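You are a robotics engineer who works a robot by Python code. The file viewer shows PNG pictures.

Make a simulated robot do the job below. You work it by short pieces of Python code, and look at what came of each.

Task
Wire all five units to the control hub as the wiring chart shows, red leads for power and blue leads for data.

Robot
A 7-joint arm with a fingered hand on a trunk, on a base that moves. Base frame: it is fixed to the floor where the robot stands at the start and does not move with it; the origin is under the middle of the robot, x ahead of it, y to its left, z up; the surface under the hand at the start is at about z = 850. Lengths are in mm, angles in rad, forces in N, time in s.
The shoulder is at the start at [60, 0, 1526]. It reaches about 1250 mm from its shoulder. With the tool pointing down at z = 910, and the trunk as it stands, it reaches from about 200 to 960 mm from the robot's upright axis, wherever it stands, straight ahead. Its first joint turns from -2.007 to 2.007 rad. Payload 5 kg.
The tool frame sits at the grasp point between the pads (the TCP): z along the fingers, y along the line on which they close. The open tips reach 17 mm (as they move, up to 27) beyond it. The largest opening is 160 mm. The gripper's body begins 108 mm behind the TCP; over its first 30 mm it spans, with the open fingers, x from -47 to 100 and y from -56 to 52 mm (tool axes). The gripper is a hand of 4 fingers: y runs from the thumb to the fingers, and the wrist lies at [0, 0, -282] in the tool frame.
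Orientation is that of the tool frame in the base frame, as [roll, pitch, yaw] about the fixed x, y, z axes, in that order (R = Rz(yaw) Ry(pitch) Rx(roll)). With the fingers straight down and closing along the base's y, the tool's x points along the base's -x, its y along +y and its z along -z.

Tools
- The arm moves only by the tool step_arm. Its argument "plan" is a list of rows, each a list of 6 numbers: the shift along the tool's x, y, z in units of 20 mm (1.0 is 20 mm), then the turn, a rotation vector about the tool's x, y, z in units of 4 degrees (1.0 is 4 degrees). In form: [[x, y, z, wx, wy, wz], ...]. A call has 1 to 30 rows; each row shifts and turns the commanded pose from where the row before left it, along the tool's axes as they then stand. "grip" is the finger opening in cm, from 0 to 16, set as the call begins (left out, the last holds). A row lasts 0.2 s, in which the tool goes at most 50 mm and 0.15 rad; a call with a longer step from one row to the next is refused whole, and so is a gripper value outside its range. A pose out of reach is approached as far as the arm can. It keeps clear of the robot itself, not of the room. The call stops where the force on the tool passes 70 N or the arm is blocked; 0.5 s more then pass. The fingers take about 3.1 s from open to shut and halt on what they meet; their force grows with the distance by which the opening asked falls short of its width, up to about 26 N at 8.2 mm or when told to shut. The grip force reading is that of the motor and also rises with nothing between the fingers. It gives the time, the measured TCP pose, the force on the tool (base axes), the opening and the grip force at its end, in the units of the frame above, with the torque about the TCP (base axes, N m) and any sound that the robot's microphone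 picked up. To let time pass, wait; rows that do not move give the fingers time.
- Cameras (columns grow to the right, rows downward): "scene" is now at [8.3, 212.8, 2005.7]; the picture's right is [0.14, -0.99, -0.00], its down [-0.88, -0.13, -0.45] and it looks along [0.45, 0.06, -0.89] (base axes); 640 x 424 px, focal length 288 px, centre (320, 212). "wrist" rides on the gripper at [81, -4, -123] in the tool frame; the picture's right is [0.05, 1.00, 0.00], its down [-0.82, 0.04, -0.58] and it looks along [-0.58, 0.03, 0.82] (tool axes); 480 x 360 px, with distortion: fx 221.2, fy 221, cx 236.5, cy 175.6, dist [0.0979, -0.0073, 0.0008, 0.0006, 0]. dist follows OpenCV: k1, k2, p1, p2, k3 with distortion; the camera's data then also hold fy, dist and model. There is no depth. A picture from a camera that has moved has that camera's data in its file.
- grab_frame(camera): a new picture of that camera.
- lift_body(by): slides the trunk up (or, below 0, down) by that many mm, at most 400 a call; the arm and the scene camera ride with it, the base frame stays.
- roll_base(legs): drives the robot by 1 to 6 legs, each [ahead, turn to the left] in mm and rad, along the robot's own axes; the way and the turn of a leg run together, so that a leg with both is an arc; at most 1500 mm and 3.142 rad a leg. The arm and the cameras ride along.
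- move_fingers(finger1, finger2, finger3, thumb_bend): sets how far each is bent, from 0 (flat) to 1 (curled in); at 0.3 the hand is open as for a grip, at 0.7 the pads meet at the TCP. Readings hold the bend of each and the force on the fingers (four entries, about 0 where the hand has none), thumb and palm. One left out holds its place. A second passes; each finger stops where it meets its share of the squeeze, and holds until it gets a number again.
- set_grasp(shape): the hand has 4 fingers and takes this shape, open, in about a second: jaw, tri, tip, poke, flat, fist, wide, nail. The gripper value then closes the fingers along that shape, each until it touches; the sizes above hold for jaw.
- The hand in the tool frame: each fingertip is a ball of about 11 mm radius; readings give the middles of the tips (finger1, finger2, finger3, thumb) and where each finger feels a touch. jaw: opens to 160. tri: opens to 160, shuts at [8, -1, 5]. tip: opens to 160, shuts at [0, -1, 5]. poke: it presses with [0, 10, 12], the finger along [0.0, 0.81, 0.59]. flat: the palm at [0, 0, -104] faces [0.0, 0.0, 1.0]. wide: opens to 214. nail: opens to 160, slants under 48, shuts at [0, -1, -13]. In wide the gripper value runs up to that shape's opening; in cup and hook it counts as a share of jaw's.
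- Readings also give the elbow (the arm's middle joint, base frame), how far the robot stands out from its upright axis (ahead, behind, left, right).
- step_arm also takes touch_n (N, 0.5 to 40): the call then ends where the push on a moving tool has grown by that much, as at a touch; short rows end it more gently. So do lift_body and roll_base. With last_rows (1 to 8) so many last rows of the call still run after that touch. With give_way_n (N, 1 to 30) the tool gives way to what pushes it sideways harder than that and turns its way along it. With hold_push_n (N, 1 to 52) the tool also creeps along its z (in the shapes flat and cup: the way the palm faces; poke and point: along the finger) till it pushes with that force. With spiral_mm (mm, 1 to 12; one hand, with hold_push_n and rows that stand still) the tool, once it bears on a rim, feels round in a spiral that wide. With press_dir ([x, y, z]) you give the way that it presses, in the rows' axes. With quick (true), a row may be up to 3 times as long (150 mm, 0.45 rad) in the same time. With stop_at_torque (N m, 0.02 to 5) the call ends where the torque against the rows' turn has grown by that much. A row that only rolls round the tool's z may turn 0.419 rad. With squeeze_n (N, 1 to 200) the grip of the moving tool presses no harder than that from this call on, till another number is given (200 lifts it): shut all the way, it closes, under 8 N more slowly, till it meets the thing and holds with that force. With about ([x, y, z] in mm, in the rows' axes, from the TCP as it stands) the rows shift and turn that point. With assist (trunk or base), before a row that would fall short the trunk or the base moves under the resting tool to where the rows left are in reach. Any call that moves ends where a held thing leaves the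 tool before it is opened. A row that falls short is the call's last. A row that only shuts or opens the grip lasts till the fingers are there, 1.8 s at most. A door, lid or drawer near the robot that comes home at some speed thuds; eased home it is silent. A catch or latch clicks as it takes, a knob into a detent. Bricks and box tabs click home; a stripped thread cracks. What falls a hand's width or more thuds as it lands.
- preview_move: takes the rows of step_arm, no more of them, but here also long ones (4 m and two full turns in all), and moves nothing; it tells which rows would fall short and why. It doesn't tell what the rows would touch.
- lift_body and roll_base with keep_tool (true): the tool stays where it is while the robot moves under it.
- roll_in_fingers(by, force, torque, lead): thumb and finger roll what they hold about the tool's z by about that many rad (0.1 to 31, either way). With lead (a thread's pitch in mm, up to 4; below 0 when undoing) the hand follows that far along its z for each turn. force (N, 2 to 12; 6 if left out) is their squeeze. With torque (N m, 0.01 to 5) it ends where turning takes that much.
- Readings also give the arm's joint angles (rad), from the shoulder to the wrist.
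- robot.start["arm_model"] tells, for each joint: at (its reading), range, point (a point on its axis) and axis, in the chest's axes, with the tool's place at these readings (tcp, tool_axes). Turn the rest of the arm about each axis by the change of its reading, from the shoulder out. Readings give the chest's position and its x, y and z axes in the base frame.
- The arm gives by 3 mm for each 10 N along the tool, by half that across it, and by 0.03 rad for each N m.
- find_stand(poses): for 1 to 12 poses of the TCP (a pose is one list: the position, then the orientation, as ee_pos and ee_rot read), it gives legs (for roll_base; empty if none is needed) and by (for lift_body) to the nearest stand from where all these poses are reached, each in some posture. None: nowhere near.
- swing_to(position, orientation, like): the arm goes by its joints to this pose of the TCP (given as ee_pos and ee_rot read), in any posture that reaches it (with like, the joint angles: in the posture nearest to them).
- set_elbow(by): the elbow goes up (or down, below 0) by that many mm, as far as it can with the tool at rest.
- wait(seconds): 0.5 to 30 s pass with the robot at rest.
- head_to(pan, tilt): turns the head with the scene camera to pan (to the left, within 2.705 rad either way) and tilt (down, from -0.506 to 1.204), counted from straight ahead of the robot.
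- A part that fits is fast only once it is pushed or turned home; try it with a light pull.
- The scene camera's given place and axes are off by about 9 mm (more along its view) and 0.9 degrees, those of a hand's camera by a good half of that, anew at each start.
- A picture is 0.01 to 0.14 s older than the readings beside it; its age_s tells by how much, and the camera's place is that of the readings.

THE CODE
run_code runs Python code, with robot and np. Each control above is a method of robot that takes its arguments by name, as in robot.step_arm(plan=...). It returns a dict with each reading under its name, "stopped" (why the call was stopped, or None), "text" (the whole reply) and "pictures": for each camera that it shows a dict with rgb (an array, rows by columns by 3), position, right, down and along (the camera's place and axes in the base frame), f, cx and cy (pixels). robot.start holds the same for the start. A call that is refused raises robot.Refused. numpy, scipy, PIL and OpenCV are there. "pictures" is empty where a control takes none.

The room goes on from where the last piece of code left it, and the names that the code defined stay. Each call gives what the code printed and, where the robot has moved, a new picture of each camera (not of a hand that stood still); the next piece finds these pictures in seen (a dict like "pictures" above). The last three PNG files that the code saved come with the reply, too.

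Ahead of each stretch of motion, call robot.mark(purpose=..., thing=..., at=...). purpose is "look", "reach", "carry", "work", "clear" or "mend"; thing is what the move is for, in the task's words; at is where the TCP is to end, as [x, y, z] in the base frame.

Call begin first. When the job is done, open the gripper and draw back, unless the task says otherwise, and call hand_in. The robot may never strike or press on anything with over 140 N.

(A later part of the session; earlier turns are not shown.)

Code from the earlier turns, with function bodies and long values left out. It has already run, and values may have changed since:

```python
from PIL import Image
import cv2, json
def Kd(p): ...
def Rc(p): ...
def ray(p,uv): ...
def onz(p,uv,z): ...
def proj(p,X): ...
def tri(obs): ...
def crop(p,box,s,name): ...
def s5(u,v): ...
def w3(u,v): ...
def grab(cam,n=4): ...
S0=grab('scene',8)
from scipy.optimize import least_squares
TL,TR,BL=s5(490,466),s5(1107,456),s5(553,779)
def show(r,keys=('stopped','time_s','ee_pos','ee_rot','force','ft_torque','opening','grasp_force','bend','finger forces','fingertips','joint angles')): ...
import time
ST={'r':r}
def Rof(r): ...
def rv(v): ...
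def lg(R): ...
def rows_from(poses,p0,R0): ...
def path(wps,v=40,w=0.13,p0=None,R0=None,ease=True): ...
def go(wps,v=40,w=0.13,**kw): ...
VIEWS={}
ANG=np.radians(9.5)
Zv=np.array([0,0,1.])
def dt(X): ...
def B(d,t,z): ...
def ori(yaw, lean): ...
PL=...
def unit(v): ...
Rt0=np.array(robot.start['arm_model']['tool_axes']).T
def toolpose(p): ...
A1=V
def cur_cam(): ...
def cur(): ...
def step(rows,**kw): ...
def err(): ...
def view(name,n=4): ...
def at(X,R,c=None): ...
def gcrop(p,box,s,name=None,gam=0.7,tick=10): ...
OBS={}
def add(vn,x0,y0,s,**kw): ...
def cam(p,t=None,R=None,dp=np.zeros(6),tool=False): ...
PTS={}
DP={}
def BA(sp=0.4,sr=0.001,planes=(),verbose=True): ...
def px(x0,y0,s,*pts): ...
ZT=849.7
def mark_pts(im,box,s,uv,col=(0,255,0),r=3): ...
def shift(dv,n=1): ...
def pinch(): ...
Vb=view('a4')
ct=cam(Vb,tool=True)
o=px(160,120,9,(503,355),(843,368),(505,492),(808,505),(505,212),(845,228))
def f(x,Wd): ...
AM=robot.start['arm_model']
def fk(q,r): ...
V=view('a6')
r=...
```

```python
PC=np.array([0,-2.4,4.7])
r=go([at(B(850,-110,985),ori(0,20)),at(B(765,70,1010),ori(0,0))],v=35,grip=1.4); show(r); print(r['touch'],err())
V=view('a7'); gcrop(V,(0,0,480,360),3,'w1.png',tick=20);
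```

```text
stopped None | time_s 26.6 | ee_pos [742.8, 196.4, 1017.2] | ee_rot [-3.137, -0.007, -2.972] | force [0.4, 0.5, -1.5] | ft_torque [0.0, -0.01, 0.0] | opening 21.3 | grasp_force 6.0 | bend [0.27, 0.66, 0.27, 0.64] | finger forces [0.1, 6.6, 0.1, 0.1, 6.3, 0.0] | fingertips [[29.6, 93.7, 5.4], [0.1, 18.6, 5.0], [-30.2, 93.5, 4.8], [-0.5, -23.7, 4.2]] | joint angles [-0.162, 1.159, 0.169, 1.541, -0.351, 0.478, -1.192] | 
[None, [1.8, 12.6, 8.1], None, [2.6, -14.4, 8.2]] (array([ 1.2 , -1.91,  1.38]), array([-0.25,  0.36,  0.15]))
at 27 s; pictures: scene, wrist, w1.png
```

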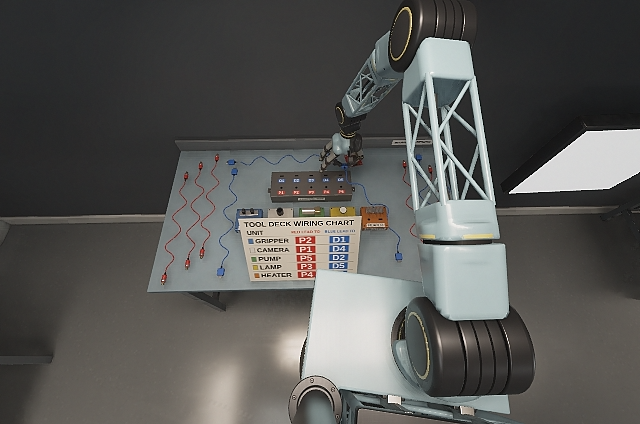

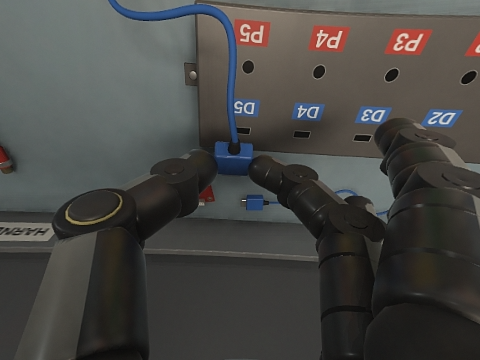

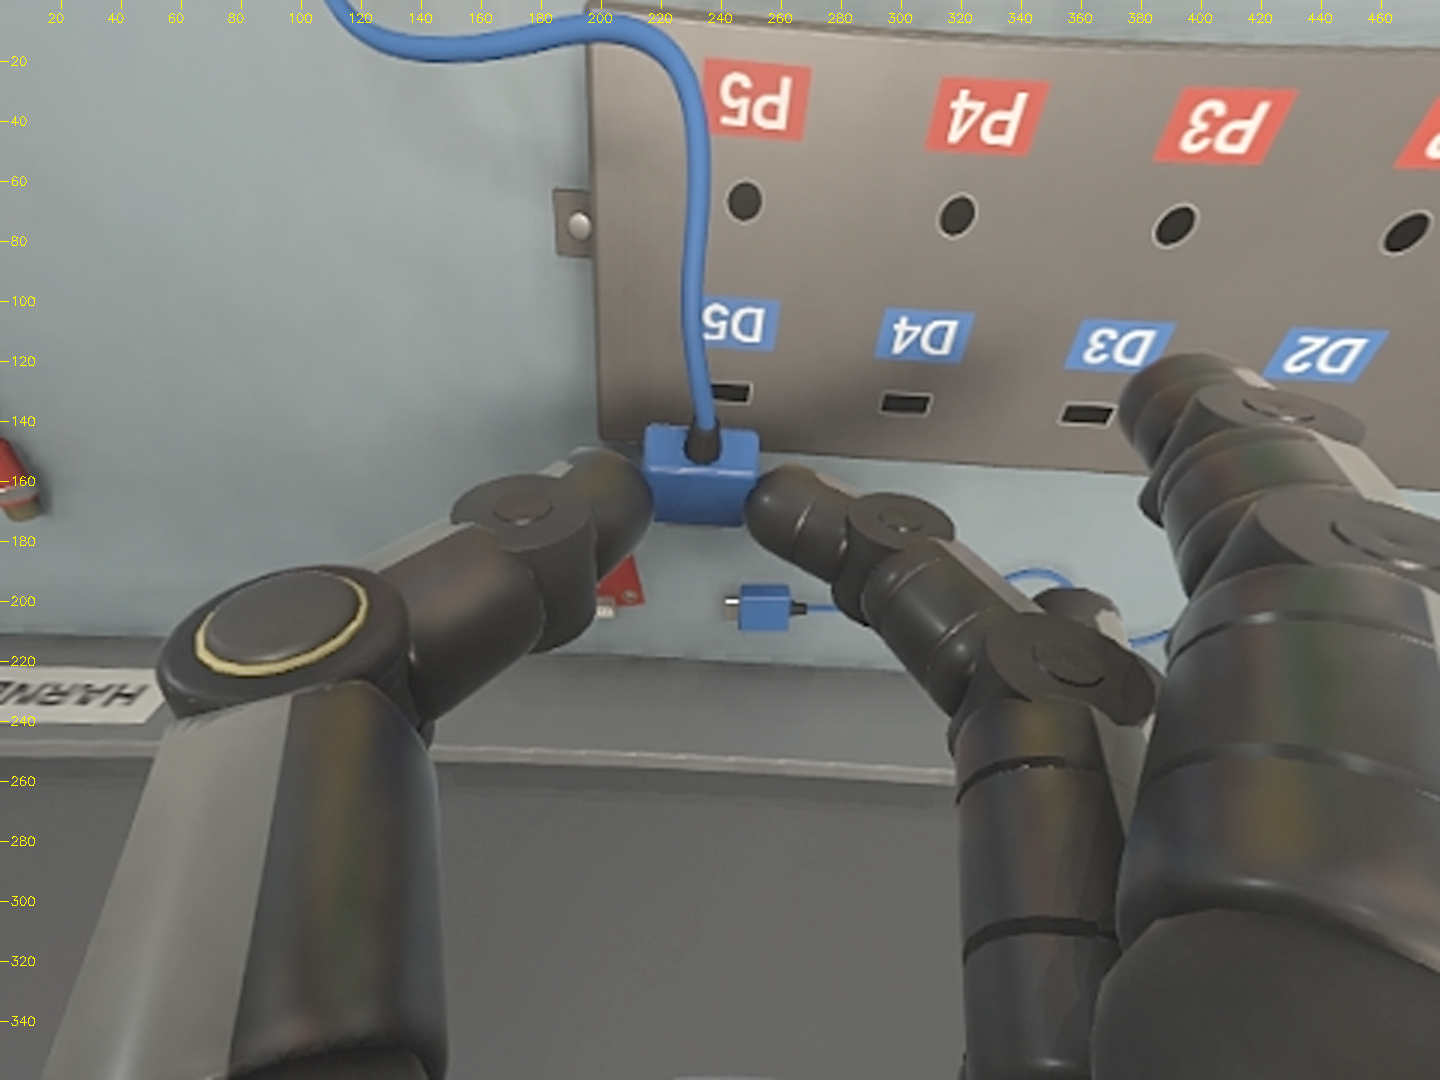

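```python
A7=V
add('a1',0,0,3,p5a=(1112,584),p5b=(1183,590),p5c=(1173,627),p4a=(1277,596),p4d=(1264,633))
add('a7',0,0,3,p5a=(706,57),p5b=(811,67),p5c=(805,140),p4a=(942,77),p4d=(926,150),d5b=(780,302),d5c=(774,351),hFR=(588,8),hBR=(600,440),bolt=(579,226),c4=(645,604),h4=(630,595),sg1=(146,723),sg3=(165,683))
add('w0',0,0,3,d5b=(1437,570),d5c=(1421,593),hFR=(1377,490),hBR=(1295,636),bolt=(1252,522))
PLN=[('hD','hP','lab1','lab2'),('h1','h2','h3','h4','c1','c2','c3','c4'),('p5a','p5b','p5c','p4a','p4d','d5b','d5c')]
BA(sp=1.0,sr=0.002,planes=PLN)
def blob(p,uv,r=9,dark=True):
    u,v=[int(round(a)) for a in uv]; g=p['rgb'][v-r:v+r+1,u-r:u+r+1].astype(float).mean(2)
    lo=np.percentile(g,3);hi=np.median(g); w=np.clip((lo+.75*(hi-lo)-g)/(.5*(hi-lo)),0,1)
    n,lab=cv2.connectedComponents((w>0).astype(np.uint8)); w=w*(lab==lab[r,r])
    yy,xx=np.mgrid[-r:r+1,-r:r+1]; return np.array([u+(w*xx).sum()/w.sum(),v+(w*yy).sum()/w.sum()])
ZH=PTS['p5a'][2]; c7=cam(A7,dp=DP['a7']); print()
for n,uv in dict(P5=(744,201),P4=(957,215),P3=(1175,225),P2=(1406,232),D4=(904,403),D3=(1086,414)).items():
    b=blob(A7,np.array(uv)/3-.5,11); print(n,b,dt(onz(c7,b,ZH)))
print(dt(onz(c7,px(0,0,3,(600,10),(1000,35),(1430,50),(610,440),(1000,465),(1430,489),(590,100),(598,400)),ZH)))
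```

```text
HE [ 2.36 -0.57  0.02  0.63  1.01 -0.43] +- [0.84 0.57 1.34 0.37 0.27 0.31] cost 54.445900754655334
a1 rms 0.24 max 0.99 [ 0.7 -0.4  0.4 -0.6 -0.2 -0.3]
a2 rms 0.16 max 0.78 [ 0.3 -0.8 -0.1 -0.5 -0.2  0.8]
a7 rms 0.81 max 4.13 [-0.7  0.6  0.1  0.7  0.5 -0.5]
w0 rms 0.29 max 0.74 [-0.4  0.6 -0.4  0.2  0.1  0.3]
tips rms 0.12 max 0.13 0
hD [563.67 -79.85 889.07]; hP [564.31 -30.19 889.07]; sFR [ 533.28 -103.35  888.93]; sFL [535.    -7.77 889.29]; lBR [620.59  29.15 890.1 ]; lab1 [545.05 -92.86 889.03]; lab2 [546.01 -17.73 889.08]; b1r [ 863.26 -146.17  858.7 ]; b3r [ 881.15 -318.09  856.96]; r2r [ 839.96 -240.32  859.6 ]; sg1 [ 974.49 -190.29  908.  ]; sg2 [ 969.51 -390.04  874.58]; sg3 [ 961.54 -191.91  884.55]; h1 [882.01 -32.48 851.53]; h2 [870.13  26.45 851.53]; h3 [940.91 -20.79 851.53]; h4 [928.93  38.14 851.52]; c1 [875.98 -41.38 851.49]; c2 [861.71  31.35 851.5 ]; c3 [948.8  -26.26 851.52]; c4 [935.01  46.55 851.49]; bt1 [ 907.87 -154.61  862.69]; bt2 [ 905.32 -138.73  864.99]; p5a [683.71  67.09 909.67]; p5b [684.31  96.11 909.66]; p5c [701.08  96.99 909.68]; p4a [684.91 132.83 909.69]; p4d [701.84 133.14 909.72]; d5b [746.51  95.82 909.69]; d5c [763.77  95.44 909.65]; hFR [676.11  35.17 908.55]; hBR [801.63  33.32 910.23]; bolt [738.26  20.62 854.17]; 
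P5 [247.81  66.69] [717.57  81.04 909.67]
P4 [318.71  71.59] [718.56 147.4  909.67]
P3 [391.36  74.76] [719.43 213.75 909.67]
P2 [468.4   77.22] [720.52 280.41 909.67]
D4 [301.39 134.12] [780.71 146.52 909.67]
D3 [361.75 137.68] [781.91 212.62 909.67]
[[676.24  38.52 909.67]
 [675.82 145.5  909.67]
 [677.88 256.3  909.67]
 [801.86  36.97 909.67]
 [804.18 188.47 909.67]
 [806.82 345.1  909.67]
 [695.45  34.76 909.67]
 [785.72  33.02 909.67]]
at 27 s; pictures: none, as the robot has not moved
```

```python
del OBS['sg3']['a7']
BA(sp=1.0,sr=0.002,planes=PLN,verbose=False)
YH=-0.8
PV=np.array([2.0,-1.5,8.0])
R=ori(YH,0)
robot.mark(purpose='work',thing='blue lead: tip the plug upright',at=list(B(679,57,938)))
r=go([at(B(660,57,965),R,PV),at(B(648,57,920.5),R,PV)],v=30); show(r); print(r['touch'],err())
V=view('a8'); gcrop(V,(120,60,360,240),6,'w1.png');
r0=robot.wait(seconds=0.5); print(r0['force'],r0.get('mean force'))
```

```text
HE [ 2.34 -0.38 -0.04  0.65  0.89 -0.53] +- [0.84 0.57 1.34 0.37 0.26 0.31] cost 25.420263410364825
a1 rms 0.19 max 0.66 [ 0.9 -0.4  0.  -0.1 -0.1 -0.4]
a2 rms 0.14 max 0.6 [ 0.3 -0.7 -0.2 -0.5 -0.2  0.7]
a7 rms 0.15 max 0.33 [-0.8  0.6  0.4 -0.1  0.2 -0.2]
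w0 rms 0.27 max 0.7 [-0.3  0.5 -0.2  0.5  0.1  0.1]
tips rms 0.11 max 0.14 0
stopped None | time_s 29.1 | ee_pos [631.6, 168.2, 928.4] | ee_rot [-3.14, -0.005, -2.991] | force [0.9, 0.7, -0.3] | ft_torque [0.0, 0.01, -0.01] | opening 22.0 | grasp_force 6.3 | bend [0.27, 0.66, 0.27, 0.64] | finger forces [0.0, 5.0, 0.0, 0.1, 4.6, 0.0] | fingertips [[30.1, 95.0, 4.6], [0.1, 18.6, 5.0], [-30.2, 93.5, 4.8], [-0.5, -23.7, 4.2]] | joint angles [-0.23, 1.223, 0.065, 1.768, -0.38, 0.166, -1.093] | 
[None, [2.0, 11.0, 8.0], None, [2.6, -15.1, 8.1]] (array([-0.2 ,  2.38,  0.66]), array([-0.01,  0.17, -0.04]))
[-0.9, -0.7, 0.8] [-0.12, -0.05, -0.4]
at 30 s; pictures: scene, wrist, w1.png
```

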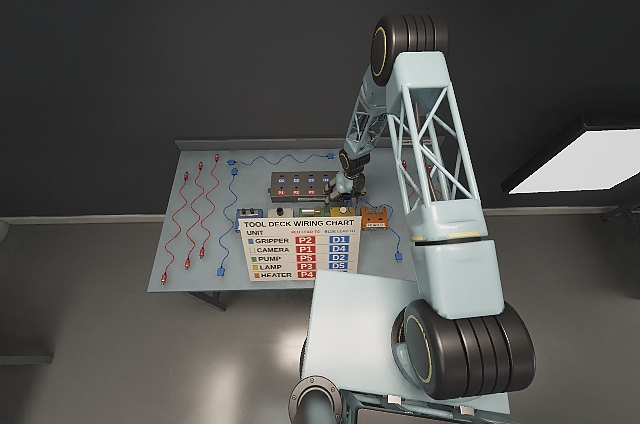

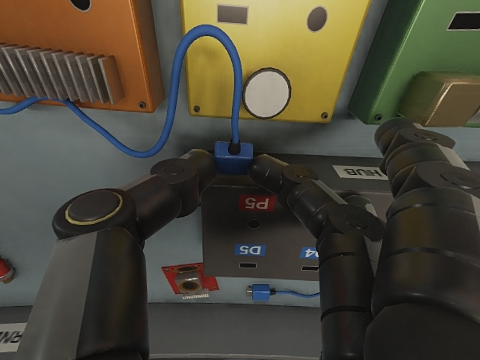

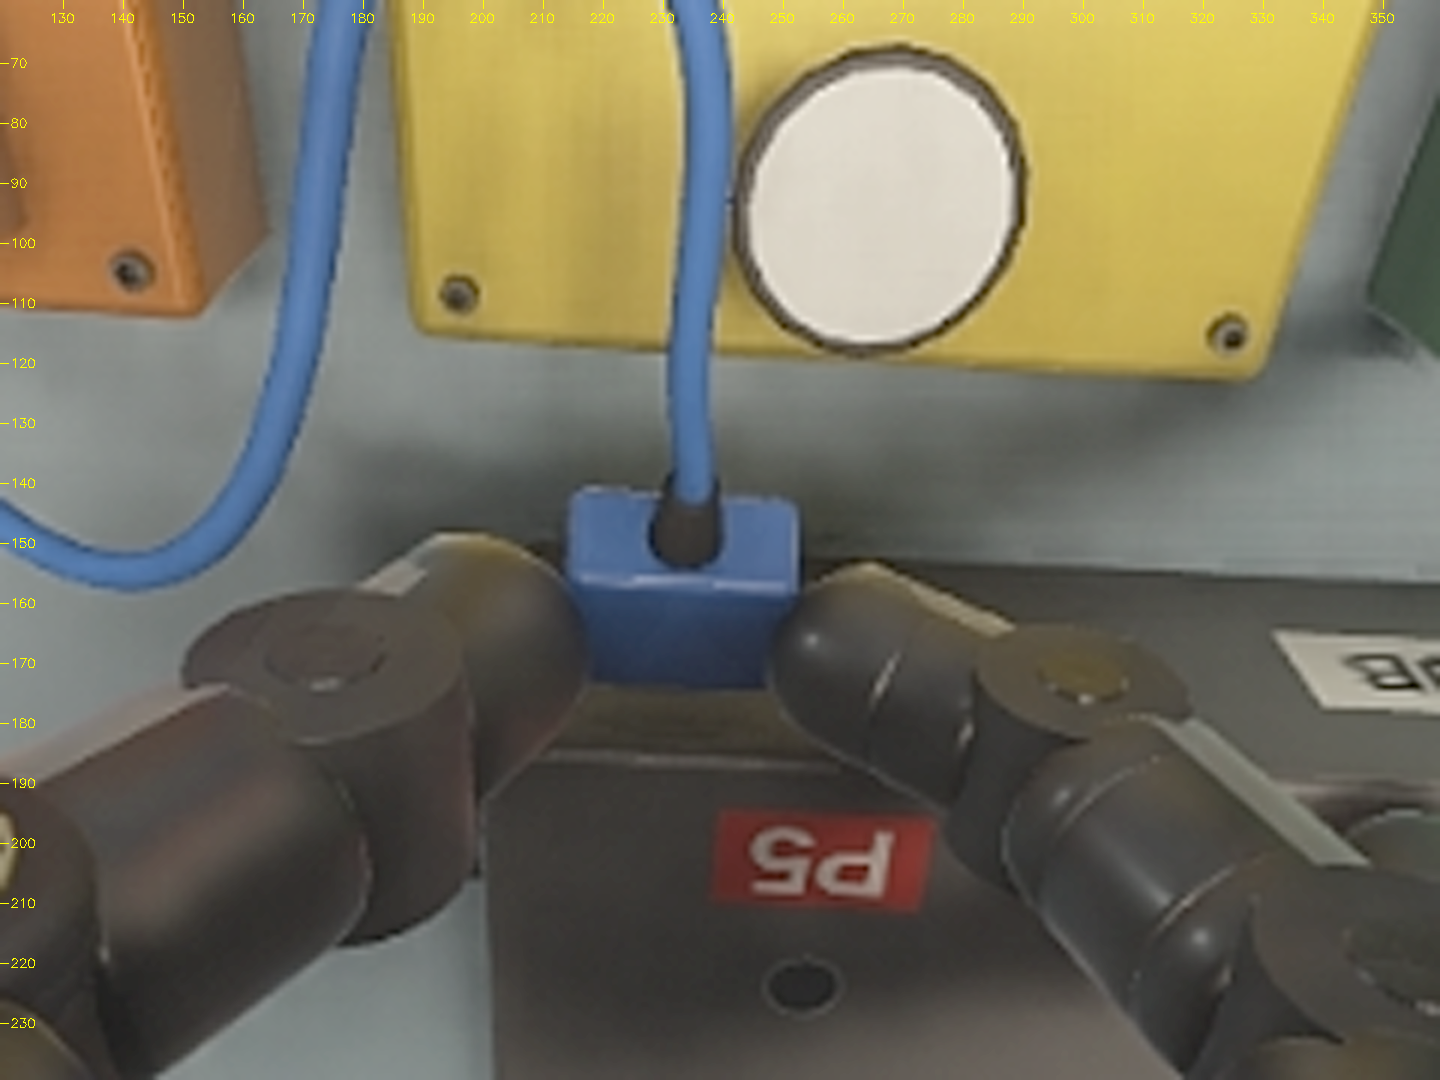

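```python
def rel(pts):
    p,R=cur(); rows=[];prev=np.zeros(3)
    for q in pts:
        q=np.array(q,float); d=R.T@(q-prev)/20; rows.append([float(d[0]),float(d[1]),float(d[2]),0,0,0]); prev=q
    return rows
def arcpt(a): return B(676-28.6*np.cos(np.radians(a))-648,0,902.5+28.6*np.sin(np.radians(a))-920.5)
r=step(rel([arcpt(a) for a in (39,46,53,60,66)])+[[0]*6]*2); show(r); print(r['touch'],r.get('mean force'))
V=view('a9'); gcrop(V,(160,110,320,210),9,'w1.png');
```

```text
stopped stopped in row 4: the held thing left the tool; the commanded pose is now the measured one | time_s 30.7 | ee_pos [639.8, 168.9, 933.8] | ee_rot [-3.14, -0.005, -2.991] | force [-0.2, 0.6, -0.2] | ft_torque [-0.03, -0.03, 0.0] | opening 14.4 | grasp_force 7.9 | bend [0.05, 0.7, 0.06, 0.66] | finger forces [0.1, 0.0, 0.0, 0.0, 0.0, 0.0] | fingertips [[29.6, 121.2, -12.2], [-0.1, 12.3, 3.9], [-30.2, 120.7, -11.4], [-0.2, -19.1, 2.4]] | joint angles [-0.22, 1.22, 0.075, 1.751, -0.382, 0.188, -1.098] | 
Traceback (most recent call last):
  File "code26", line 8, in <module>
    r=step(rel([arcpt(a) for a in (39,46,53,60,66)])+[[0]*6]*2); show(r); print(r['touch'],r.get('mean force'))
                                                                                ~^^^^^^^^^
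KeyError: 'touch'
at 31 s; pictures: scene, wrist
```

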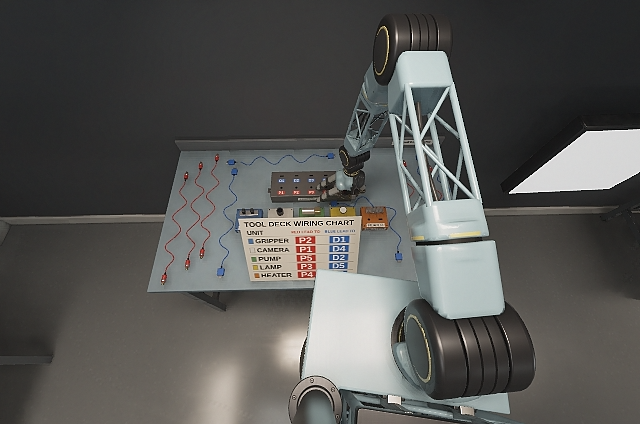

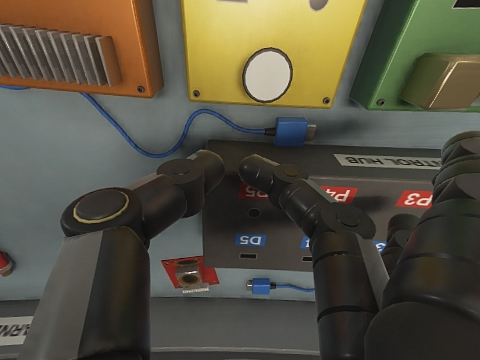

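```python
print(r['text'][-400:])
V=view('a10'); A8=VIEWS['a8']
c8=cam(A8);c1=cam(A1,dp=DP['a1']);c10=cam(V)
X,e=tri([(c1,px(225,40,7,(1210,641))[0]),(c8,px(120,60,6,(881,200))[0])]); print('bulb top',dt(X),e)
gcrop(V,(0,0,480,180),3.5,'w1.png',tick=20)
def s9(u,v): return (225+u/9-0.5,160+v/9-0.5)
known=[(PTS['hD'],s9(1402,528)),(PTS['hP'],s9(1296,530)),(B(717.57,81.04,909.7),s9(1044,237)),(B(718.56,147.4,909.7),s9(910,240)),(B(719.43,213.75,909.7),s9(776,242)),(B(720.5,280.4,909.7),s9(641,244)),(B(780.7,146.5,909.7),s9(906,132)),(B(781.9,212.6,909.7),s9(773,137)),
 (B(889,-145.5,859),s5(1221,177)),(B(906,-319,859),s5(1395,160)),(B(421.5,-296.5,859),s5(1478,630)),(B(864,-240,859),s5(1324,195)),(X,s9(1061,447))]
def scam(p,x):
    q=dict(p); C=Rc(p)@rv(x[3:6]/100); q.update(position=p['position']+x[:3],right=C[:,0],down=C[:,1],along=C[:,2]); return q
s=least_squares(lambda x:np.r_[(proj(scam(S0,x),[k[0] for k in known])-[k[1] for k in known]).ravel()/.3,x[:3]/9,x[3:]/1.2],np.zeros(6)); SX=s.x; print(SX,np.abs(s.fun[:-6]*.3).max())
cs=scam(S0,SX)
for k,(a,b) in PL.items(): print(k,dt(onz(cs,s5(*a),859)),dt(onz(cs,s5(*b),859)))
for n,uv in dict(FL=(37,833),BL=(205,130),BR=(1500,112),FR=(1672,790)).items(): print(n,dt(onz(cs,s5(*uv),850)))
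print('wall',dt(onz(cs,(100,222),0)),dt(onz(cs,(500,214),0)))
bl=onz(cs,BL,852)
for z in (1080,1100,1120): print('chart',dt(onz(cs,TL,z)),dt(onz(cs,TR,z)),dt(bl))
print('foot',dt(onz(c1,px(0,0,3,(1090,137),(1430,147),(1310,110),(1125,2)),854)))
for n,uv in dict(P1=(506,246),D1=(511,139),D2=(643,139),D5=(1038,131)).items(): print(n,dt(onz(cs,s9(*uv),909.7)))
```

```text
about the tool's z of: [5.411, -2.618]
trunk travel left (down, up): [-884.0, 106.0]
robot x, y, heading: [-2.4, -1.7, 0.002]
stands out: [706.0, 310.0, 350.0, 350.0]
chest position: [0.9, 0.9, 1530.3]
chest axes: [[1.0, 0.0, -0.0001], [0.0, 1.0, -0.0003], [0.0001, 0.0003, 1.0]]
head pan, tilt: [0.141, 1.1]
stopped in row 4: the held thing left the tool; the commanded pose is now the measured one
bulb top [604.33  79.82 903.08] [array([-0. , -0.2]), array([0. , 0.3])]
[ 4.81 -8.35 -5.97 -0.7   0.79  0.78] 0.3186054179362828
L1 [344.06 808.04 859.  ] [828.98 804.36 859.  ]
L2 [406.59 725.81 859.  ] [884.44 744.26 859.  ]
L3 [449.99 674.06 859.  ] [934.46 672.11 859.  ]
L4 [363.   585.47 859.  ] [850.09 580.05 859.  ]
BK [905.71 600.02 859.  ] [928.55 114.91 859.  ]
R1 [ 403.39 -140.64  859.  ] [ 889.85 -144.84  859.  ]
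R2 [ 382.27 -236.14  859.  ] [ 865.25 -241.8   859.  ]
R3 [ 421.44 -296.59  859.  ] [ 904.74 -318.56  859.  ]
R4 [ 348.1 -355.9  859. ] [ 832.08 -359.92  859.  ]
R5 [ 375.74 -403.18  859.  ] [ 862.29 -405.29  859.  ]
FL [297.08 865.54 850.  ]
BL [986.92 859.08 850.  ]
BR [ 967.66 -439.96  850.  ]
FR [ 286.37 -426.69  850.  ]
wall [1016.06 1834.66    0.  ] [  981.38 -1237.7     -0.  ]
chart [ 493.18  472.4  1080.  ] [ 486.44   35.55 1080.  ] [325.2  464.33 852.  ]
chart [ 483.47  466.46 1100.  ] [ 476.87   39.12 1100.  ] [325.2  464.33 852.  ]
chart [ 473.76  460.53 1120.  ] [ 467.31   42.68 1120.  ] [325.2  464.33 852.  ]
foot [[511.06  41.   854.  ]
 [513.39 169.76 854.  ]
 [501.37 120.96 854.  ]
 [468.96  40.79 854.  ]]
P1 [721.24 346.01 909.7 ]
D1 [784.12 345.13 909.7 ]
D2 [781.94 278.85 909.7 ]
D5 [780.25  80.03 909.7 ]
at 31 s; pictures: w1.png
```

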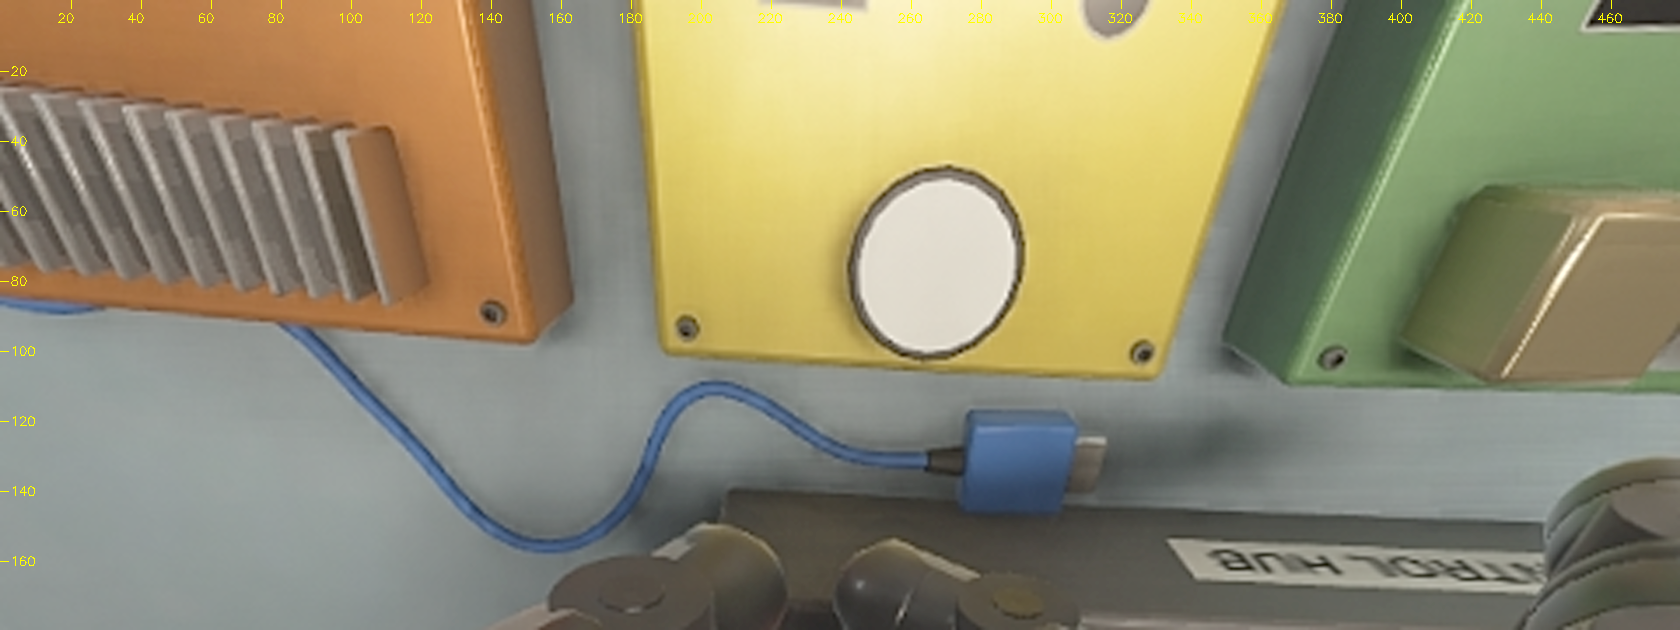

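```python
PC=np.array([0,-1.4,5.3])
robot.mark(purpose='mend',thing='blue lead, near plug',at=list(B(408,-141,867)))
R=ori(0,0)
r=go([at(B(660,35,990),R),at(B(610,-135,1000),R),at(B(440,-141,965),R),at(B(412,-141,915),R)],v=38,grip=4.2); show(r); print(err())
V=view('b1'); gcrop(V,(140,40,340,200),7,'w1.png');
```

```text
stopped None | time_s 34.0 | ee_pos [429.7, -70.5, 922.2] | ee_rot [-3.141, -0.003, -2.975] | force [-0.2, 0.2, 0.0] | ft_torque [-0.01, -0.01, -0.03] | opening 42.6 | grasp_force 0.0 | bend [0.01, 0.59, 0.03, 0.59] | finger forces [0.1, 0.1, 0.0, 0.0, 0.0, 0.0] | fingertips [[29.6, 124.7, -14.1], [-0.1, 31.5, 6.7], [-29.3, 121.8, -11.8], [-0.2, -34.1, 4.3]] | joint angles [-0.014, 1.251, -0.175, 2.238, -0.459, -0.377, -1.347] | 
(array([ 0.59, -0.08,  0.15]), array([-0.08,  0.1 ,  0.  ]))
at 34 s; pictures: scene, wrist, w1.png
```

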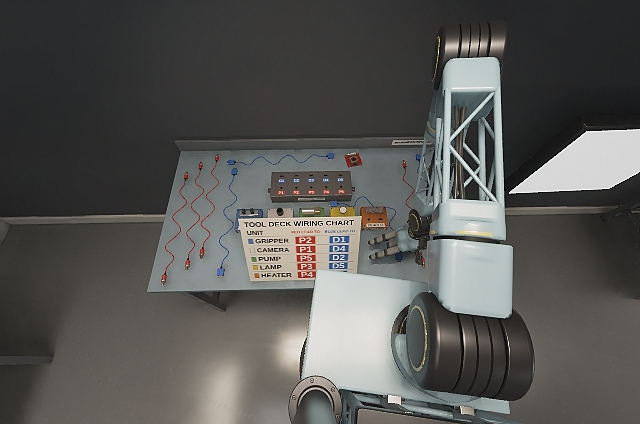

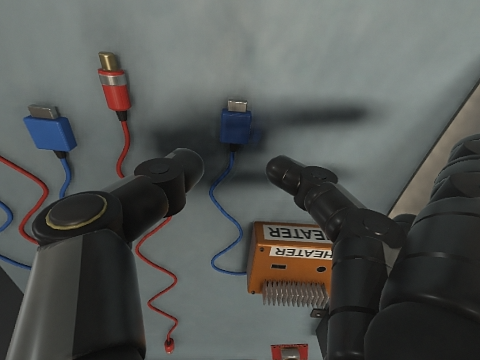

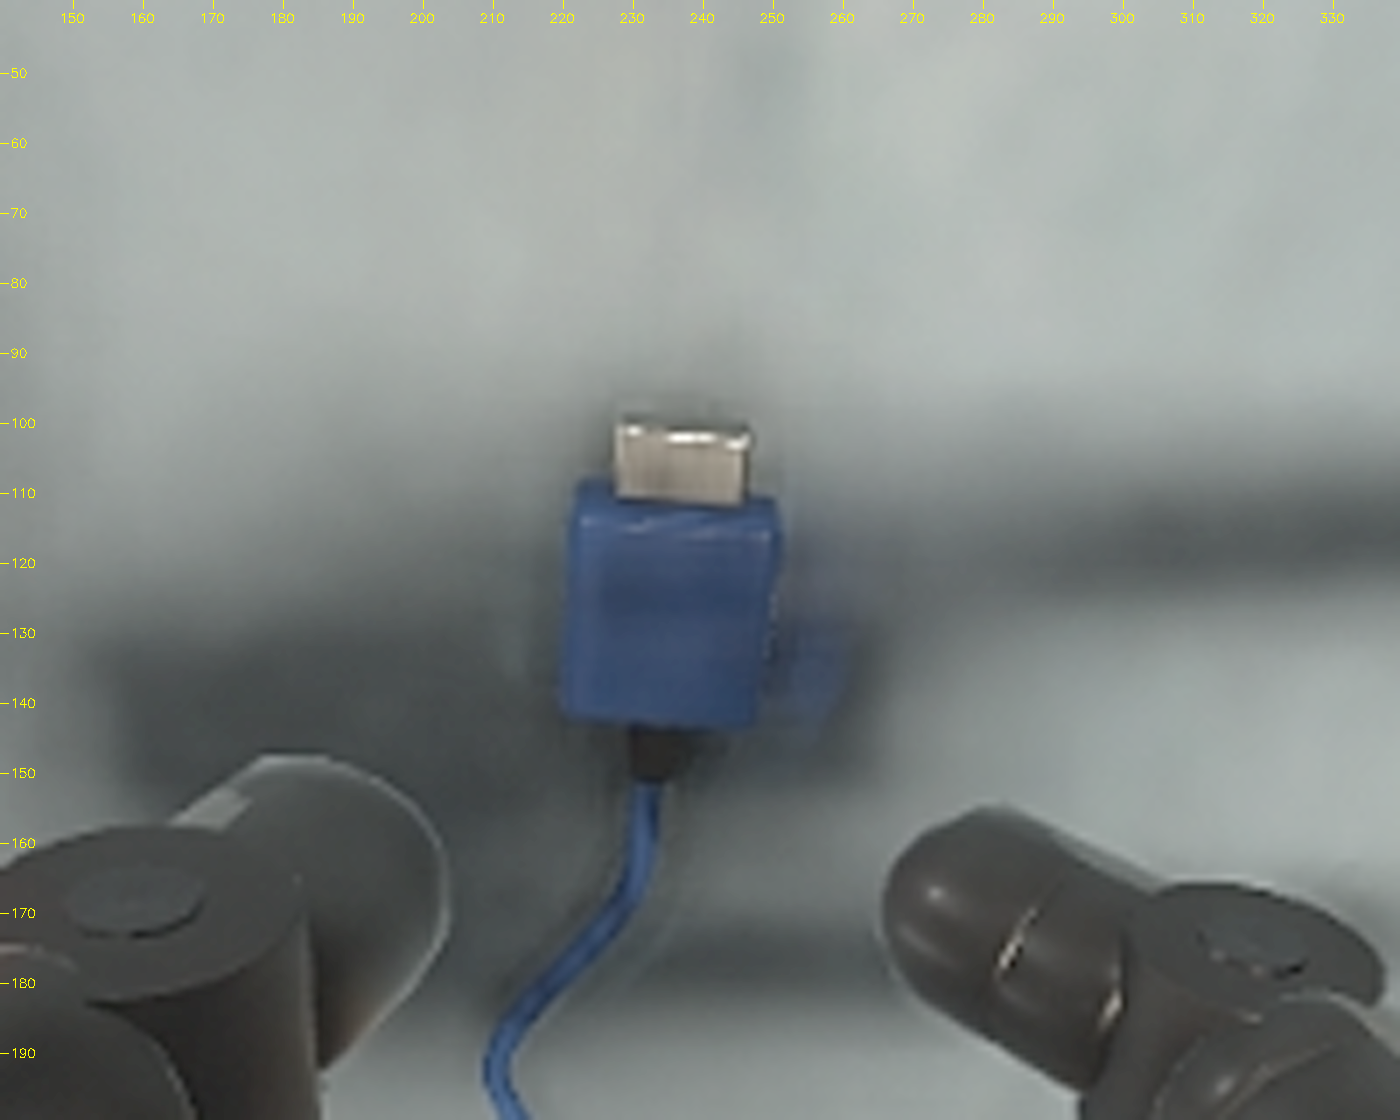

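```python
from scipy.ndimage import gaussian_filter, binary_dilation, binary_erosion
DIM={'blue':dict(L=28.,W=26.,H=12.,tl=9.5,tw=16.,th=6.,rl=11.),'red':dict(L=29.,R=9.,b0=20.,b1=27.,tl=10.,tr=5.,rl=12.)}
def hit_box(o,v,lo,hi):
    with np.errstate(all='ignore'):
        a=(np.array(lo)-o)/v;b=(np.array(hi)-o)/v
    t0=np.minimum(a,b).max(1);t1=np.maximum(a,b).min(1); return np.where(t0<t1,t0,np.inf)
def hit_cyl(o,v,s0,s1,r):
    A=v[:,1]**2+v[:,2]**2+1e-12;Bq=o[1]*v[:,1]+o[2]*v[:,2];C=o[1]**2+o[2]**2-r*r;D=Bq*Bq-A*C;q=np.sqrt(np.maximum(D,0))
    with np.errstate(all='ignore'): a=(s0-o[0])/v[:,0];b=(s1-o[0])/v[:,0]
    t0=np.maximum((-Bq-q)/A,np.minimum(a,b));t1=np.minimum((-Bq+q)/A,np.maximum(a,b)); return np.where((D>0)&(t0<t1),t0,np.inf)
def hit_sph(o,v,c,r):
    m=o-c;b=v@m;D=b*b-(m@m-r*r); return np.where(D>0,-b-np.sqrt(np.maximum(D,0)),np.inf)
def render(kind,c,rays,X,R,d=None,sph=()):
    d=d or DIM[kind]; o=R.T@(c['position']-X); v=rays@R
    rel=np.minimum.reduce([hit_cyl(o,v,-d['rl']*(i+1)/3,0,rr) for i,rr in enumerate((3.9,3.4,2.9))])
    cab=hit_cyl(o,v,-d['rl']-10,0,2.)
    if kind=='blue':
        e=.6;L,Wd,H=d['L'],d['W']/2,d['H']/2
        body=np.minimum.reduce([hit_box(o,v,(0,-Wd+e,-H+e),(L,Wd-e,H-e)),hit_box(o,v,(e,-Wd,-H+e),(L-e,Wd,H-e)),hit_box(o,v,(e,-Wd+e,-H),(L-e,Wd-e,H))])
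        tip=hit_box(o,v,(L,-d['tw']/2,-d['th']/2),(L+d['tl'],d['tw']/2,d['th']/2)); band=np.full(len(v),np.inf)
    else:
        body=np.minimum(hit_cyl(o,v,0,d['L'],d['R']-.7),hit_cyl(o,v,.7,d['L']-.7,d['R'])); band=hit_cyl(o,v,d['b0'],d['b1'],d['R']+.15); tip=hit_cyl(o,v,d['L'],d['L']+d['tl'],d['tr'])
    fg=np.minimum.reduce([np.full(len(v),np.inf)]+[hit_sph(c['position'],rays,q,rr) for q,rr in sph])
    return np.argmin(np.stack([np.full(len(v),1e6),body,cab,tip,band,rel,fg]),0)
def score(rgb,kind):
    f=rgb.astype(float)+6;Rr,G,Bl=f[...,0],f[...,1],f[...,2]
    return (Bl-(Rr+G)/2)/f.sum(2) if kind=='blue' else (Rr-G)/f.sum(2)
def corners(kind):
    d=DIM[kind];w,h=(13,6) if kind=='blue' else (9,9)
    return np.array([[s,a*w,b*h] for s in(-d['rl'],d['L']+d['tl']) for a in(-1,1) for b in(-1,1)])
def fitplug(kind,c,posef,x0,prior,sph=(),dimf=None,iters=(2.5,1.2,.7),ss=3,name=None,dx=None,zoom=9):
    x=np.array(x0,float);x0=x.copy();prior=np.array(prior,float);sc=score(c['rgb'],kind)
    for sg in iters:
        X,R=posef(x); uv=proj(c,corners(kind)@R.T+X); u0,v0=np.maximum(np.floor(uv.min(0)-8).astype(int),0);u1,v1=np.minimum(np.ceil(uv.max(0)+8).astype(int),[480,360])
        uu,vv=np.meshgrid(u0-.5+(np.arange((u1-u0)*ss)+.5)/ss,v0-.5+(np.arange((v1-v0)*ss)+.5)/ss); rays=ray(c,np.c_[uu.ravel(),vv.ravel()])
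        def lab(x): return render(kind,c,rays,*posef(x),dimf(x) if dimf else None,sph).reshape(uu.shape)
        def dn(m): return m.reshape(v1-v0,ss,u1-u0,ss).mean((1,3))
        def mod(x): l=lab(x); return gaussian_filter(dn(((l==1)|(l==2)).astype(float)),np.hypot(sg,.6))
        o=sc[v0:v1,u0:u1]; l=lab(x); mb=dn((l==1).astype(float))
        hi=np.percentile(o[binary_dilation(mb>.5,iterations=2)],65); lo=np.median(o[mb<.05])
        ob=gaussian_filter(np.clip((o-lo)/(hi-lo)*1.25-.125,0,1),sg)
        w=binary_dilation(mb>.5,iterations=int(2+2*sg)).astype(float)
        if kind=='red': w*=1-.9*np.clip(gaussian_filter(dn((l==3).astype(float)),1)*2,0,1)
        if sph: w*=~binary_dilation(dn((l==6).astype(float))>.3,iterations=2)
        h=np.array(dx if dx is not None else np.minimum(prior/3,np.where(prior<.5,.015,.35)))
        for it in range(5):
            m=mod(x); e=(m-ob); ww=(w/np.sqrt(1+(e/.15)**2)/.25).ravel()
            J=np.stack([((mod(x+h*np.eye(len(x))[i])-mod(x-h*np.eye(len(x))[i]))/(2*h[i])).ravel() for i in range(len(x))],1)
            A=np.vstack([J*ww[:,None],np.diag(1/prior)]); b=np.r_[-e.ravel()*ww,(x0-x)/prior]; st=np.linalg.lstsq(A,b,rcond=None)[0]; x+=st
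            if np.abs(st/h).max()<.1: break
    sd=np.sqrt(np.diag(np.linalg.inv(A.T@A))); rms=np.sqrt(((e*w)**2).sum()/w.sum())
    im=None
    if name is not None:
        box=(u0-4,v0-4,u1+4,v1+4); im=gcrop(c,box,zoom)
        uu,vv=np.meshgrid(box[0]-.5+(np.arange(im.shape[1])+.5)/zoom,box[1]-.5+(np.arange(im.shape[0])+.5)/zoom)
        l=render(kind,c,ray(c,np.c_[uu.ravel(),vv.ravel()]),*posef(x),dimf(x) if dimf else None,sph).reshape(uu.shape)
        ed=(l!=np.roll(l,1,0))|(l!=np.roll(l,1,1)); ed&=((np.indices(l.shape).sum(0)//4)%2==0); im[ed]=(0,255,0)
        if name: Image.fromarray(im).save(name)
    return x,sd,rms,im
def lying(kind,z=None):
    zz=z if z is not None else ZT+(6 if kind=='blue' else 9)
    return lambda x:(B(x[0],x[1],zz),rv(Zv*(ANG+x[2])))
ZT=850.
c=cam(V); t0=time.time()
ks=['L','W','H']
x,sd,rms,im1=fitplug('blue',c,lying('blue'),[418,-141,np.pi,28,26,12],[20,20,.4,2,2,1],dimf=lambda x:{**DIM['blue'],**dict(zip(ks,x[3:]))},name='')
print(x,sd,rms,time.time()-t0)
kr=['L','R','b0','b1']
x2,sd,rms,im2=fitplug('red',c,lying('red'),[397,-236,np.pi,29,9,20,27],[20,20,.4,2,1,2,2],dimf=lambda x:{**DIM['red'],**dict(zip(kr,x[3:]))},name='')
print(x2,sd,rms)
def hcat(ims,name):
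    H=max(i.shape[0] for i in ims); Image.fromarray(np.hstack([np.pad(i,((0,H-i.shape[0]),(0,4),(0,0))) for i in ims])).save(name)
hcat([im1,im2],'w1.png')
```

```text
[ 420.51 -139.95    3.11   28.54   26.59   10.47] [0.17 0.11 0.01 0.21 0.12 0.56] 0.11646318188678287 3.3105766773223877
[ 395.51 -234.19    3.12   27.66    7.99   19.02   25.85] [0.12 0.08 0.01 0.18 0.05 0.14 0.13] 0.06244224646500238
at 34 s; pictures: w1.png
```

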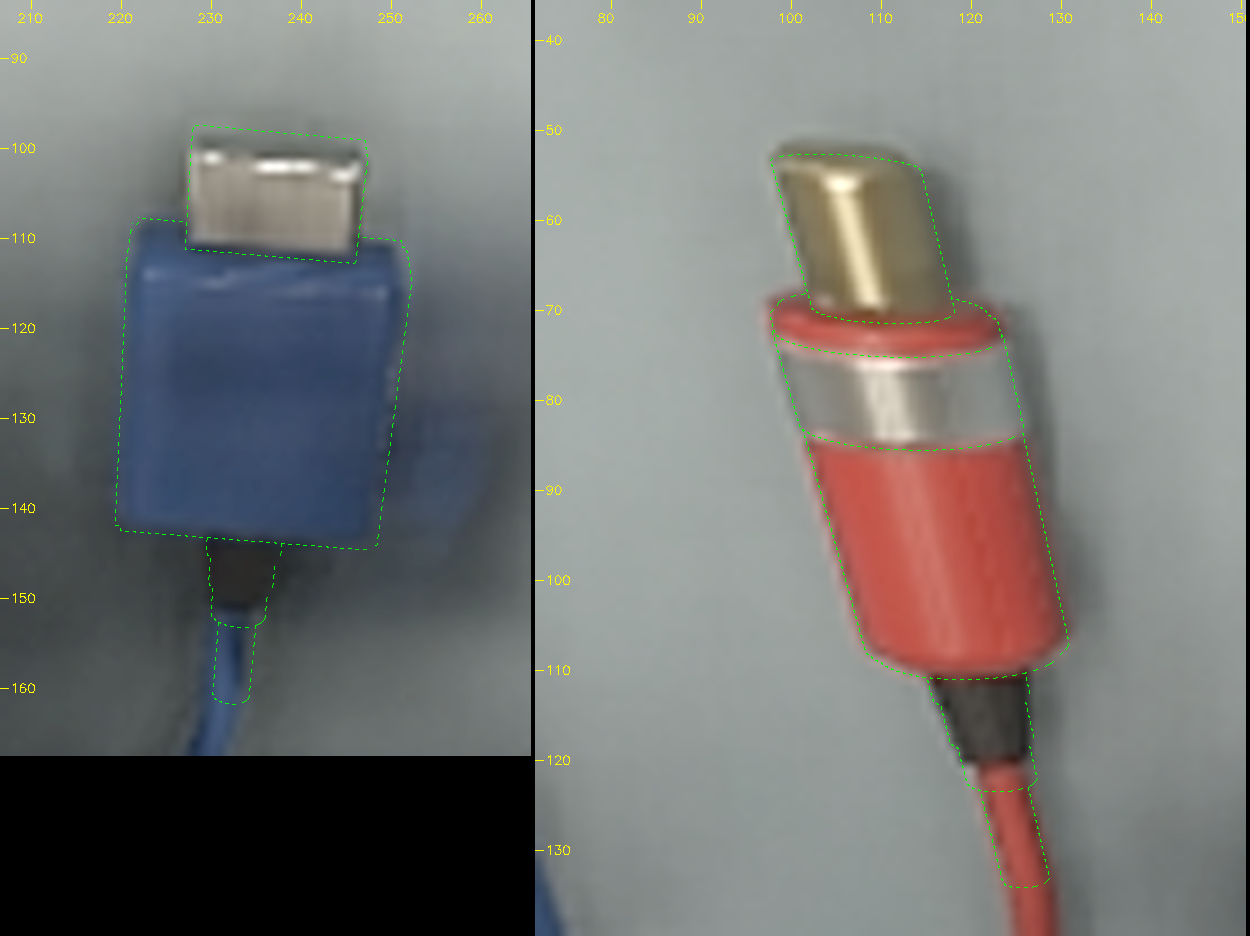

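```python
DIM['red'].update(L=28.,R=8.,b0=19.2,b1=26.,tl=10.5,tr=5.,rl=10.);DIM['blue'].update(L=28,W=26,H=11.5,rl=10.,tl=9.2)
R=ori(-1.8,0)
r=go([at(B(410,-140.3,875),R),at(B(410,-140.3,866),R)],v=25)
r=step(shift((0,0,-8),4),touch_n=3); show(r); print(r.get('touch'),pinch())
V=view('b2'); c=cam(V)
x,sd,rms,im=fitplug('blue',c,lying('blue'),[420,-140,3.11],[20,20,.4],name='w1.png'); print(x,rms)
```

```text
stopped stopped in row 4: the force on the tool changed by as much as was asked; the commanded pose now lies on the row's line, as far along as the tool got | time_s 36.3 | ee_pos [427.1, -70.4, 869.9] | ee_rot [3.141, 0.002, -3.007] | force [-0.6, -0.7, 0.8] | ft_torque [-0.02, 0.02, -0.02] | opening 43.8 | grasp_force 0.0 | bend [0.01, 0.59, 0.03, 0.59] | finger forces [0.1, 0.2, 0.1, 0.0, 0.3, 0.0] | fingertips [[29.6, 124.7, -14.1], [-0.1, 31.5, 6.7], [-29.3, 121.8, -11.8], [-0.2, -34.1, 4.3]] | joint angles [-0.019, 1.368, -0.171, 2.155, -0.428, -0.415, -1.326] | 
[None, None, None, [3.9, -37.9, 19.4]] [ 408.79 -140.79  863.76]
[ 419.5  -139.96    3.11] 0.0735083079317632
at 36 s; pictures: scene, wrist, w1.png
```

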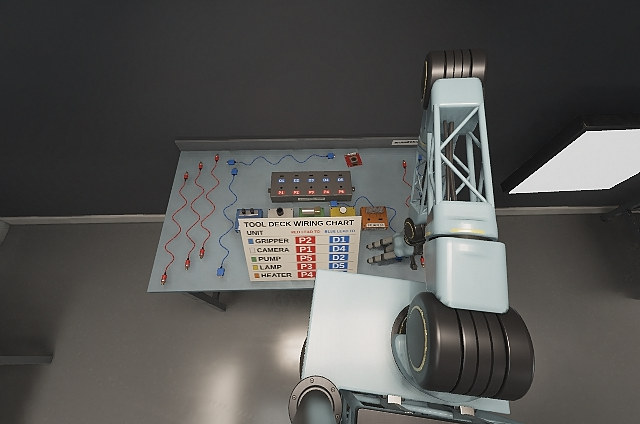

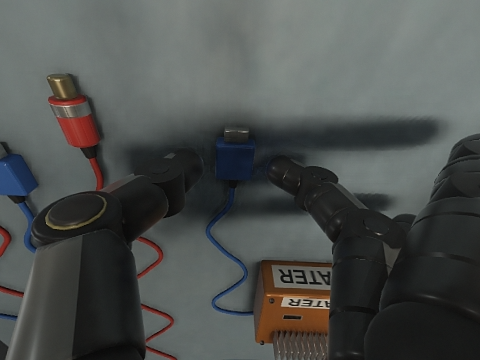

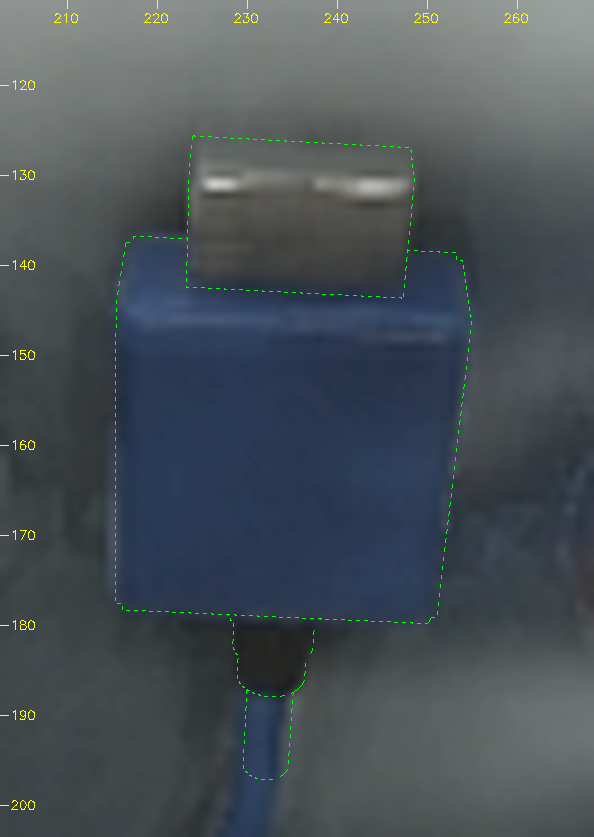

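```python
print(dt(onz(cam(A1,dp=DP['a1']),px(225,40,7,(95,95),(80,400),(62,680),(110,76),(760,121)),888.5)))
KF={'p':None,'R':None,'v':4.}
LOG=[]
def kf_update(r,pred=None,q=None):
    pc,Rcam=cur_cam(); pe=np.array(r['ee_pos']); Re=Rof(r); z=(pc+pe)/2; Rz=Rcam@rv(lg(Rcam.T@Re)/2)
    if pred is None or KF['p'] is None: KF.update(p=z,R=Rz,v=.55)
    else:
        v=KF['v']+q; k=v/(v+.55); LOG.append((pc-pred[0],pe-pred[0])); KF.update(p=pred[0]+k*(z-pred[0]),R=pred[1]@rv(max(k,.5)*lg(pred[1].T@Rz)),v=v*(1-k))
def cur(): return KF['p'].copy(),KF['R'].copy()
def step(rows,**kw):
    p,R=cur(); p0=p.copy(); ang=0
    r=robot.step_arm(plan=rows,**kw); ST['r']=r
    for q in rows:
        p=p+R@np.array(q[:3])*20; R=R@rv(np.array(q[3:])*np.radians(4)); ang+=np.linalg.norm(q[3:])*4
    ST['want']=(p,R)
    if r['stopped'] or any(k in kw for k in('hold_push_n','give_way_n','spiral_mm')): kf_update(r)
    else: kf_update(r,(p,R),min(.03+(np.linalg.norm(p-p0)*.008)**2+(ang*.02)**2,1.))
    return r
def err():
    p,R=cur(); pw,Rw=ST['want']; return dt(p-pw),np.degrees(dt(lg(R@Rw.T)))
def pinch(): p,R=cur(); return dt(p+R@PC)
def view(name,n=4):
    p=grab('wrist',n); p['tp'],p['tR']=cur(); p['tips']=np.array(ST['r']['fingertips']); p['opening']=ST['r']['opening']; VIEWS[name]=p; return p
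def brief(r): show(r,('stopped','time_s','force','mean force','ft_torque','opening','grasp_force','bend','finger forces','touch','sound'))
kf_update(r)
r=step([[0]*6],grip=0,squeeze_n=200); brief(r); print(r['fingertips'])
V=view('b3')
r=step(shift((0,0,4),1)+shift((0,0,16),2)); brief(r); print(r['fingertips'])
V2=view('b4')
hcat([gcrop(V,(180,110,290,210),7),gcrop(V2,(180,110,290,210),7)],'w1.png')
```

```text
[[ 530.2  -109.96  888.5 ]
 [ 574.67 -109.77  888.5 ]
 [ 622.21 -110.31  888.5 ]
 [ 527.52 -107.76  888.5 ]
 [ 529.16   -4.56  888.5 ]]
stopped None | time_s 37.0 | force [0.3, -0.9, -0.2] | mean force [0.4, -0.28, 0.9] | ft_torque [-0.02, -0.02, 0.01] | opening 33.4 | grasp_force 0.1 | bend [0.01, 0.62, 0.04, 0.62] | finger forces [0.0, 0.0, 0.0, 0.0, 0.8, 0.0] | touch [None, None, None, [2.5, -31.9, 19.1]] | 
[[29.6, 124.7, -14.1], [0.1, 25.7, 5.6], [-30.0, 121.1, -11.0], [-0.7, -28.7, 3.9]]
stopped None | time_s 38.4 | force [-0.3, 0.3, 0.3] | ft_torque [0.04, -0.02, -0.01] | opening 23.3 | grasp_force 26.1 | bend [0.17, 0.66, 0.15, 0.64] | finger forces [0.0, 22.4, 0.1, 0.0, 22.0, 0.0] | touch [None, [-0.2, 11.5, 4.9], None, [-0.9, -14.7, 4.8]] | 
[[30.4, 106.3, -0.7], [0.2, 20.0, 5.0], [-29.6, 108.1, -1.4], [0.2, -23.0, 3.7]]
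at 39 s; pictures: scene, wrist, w1.png
```

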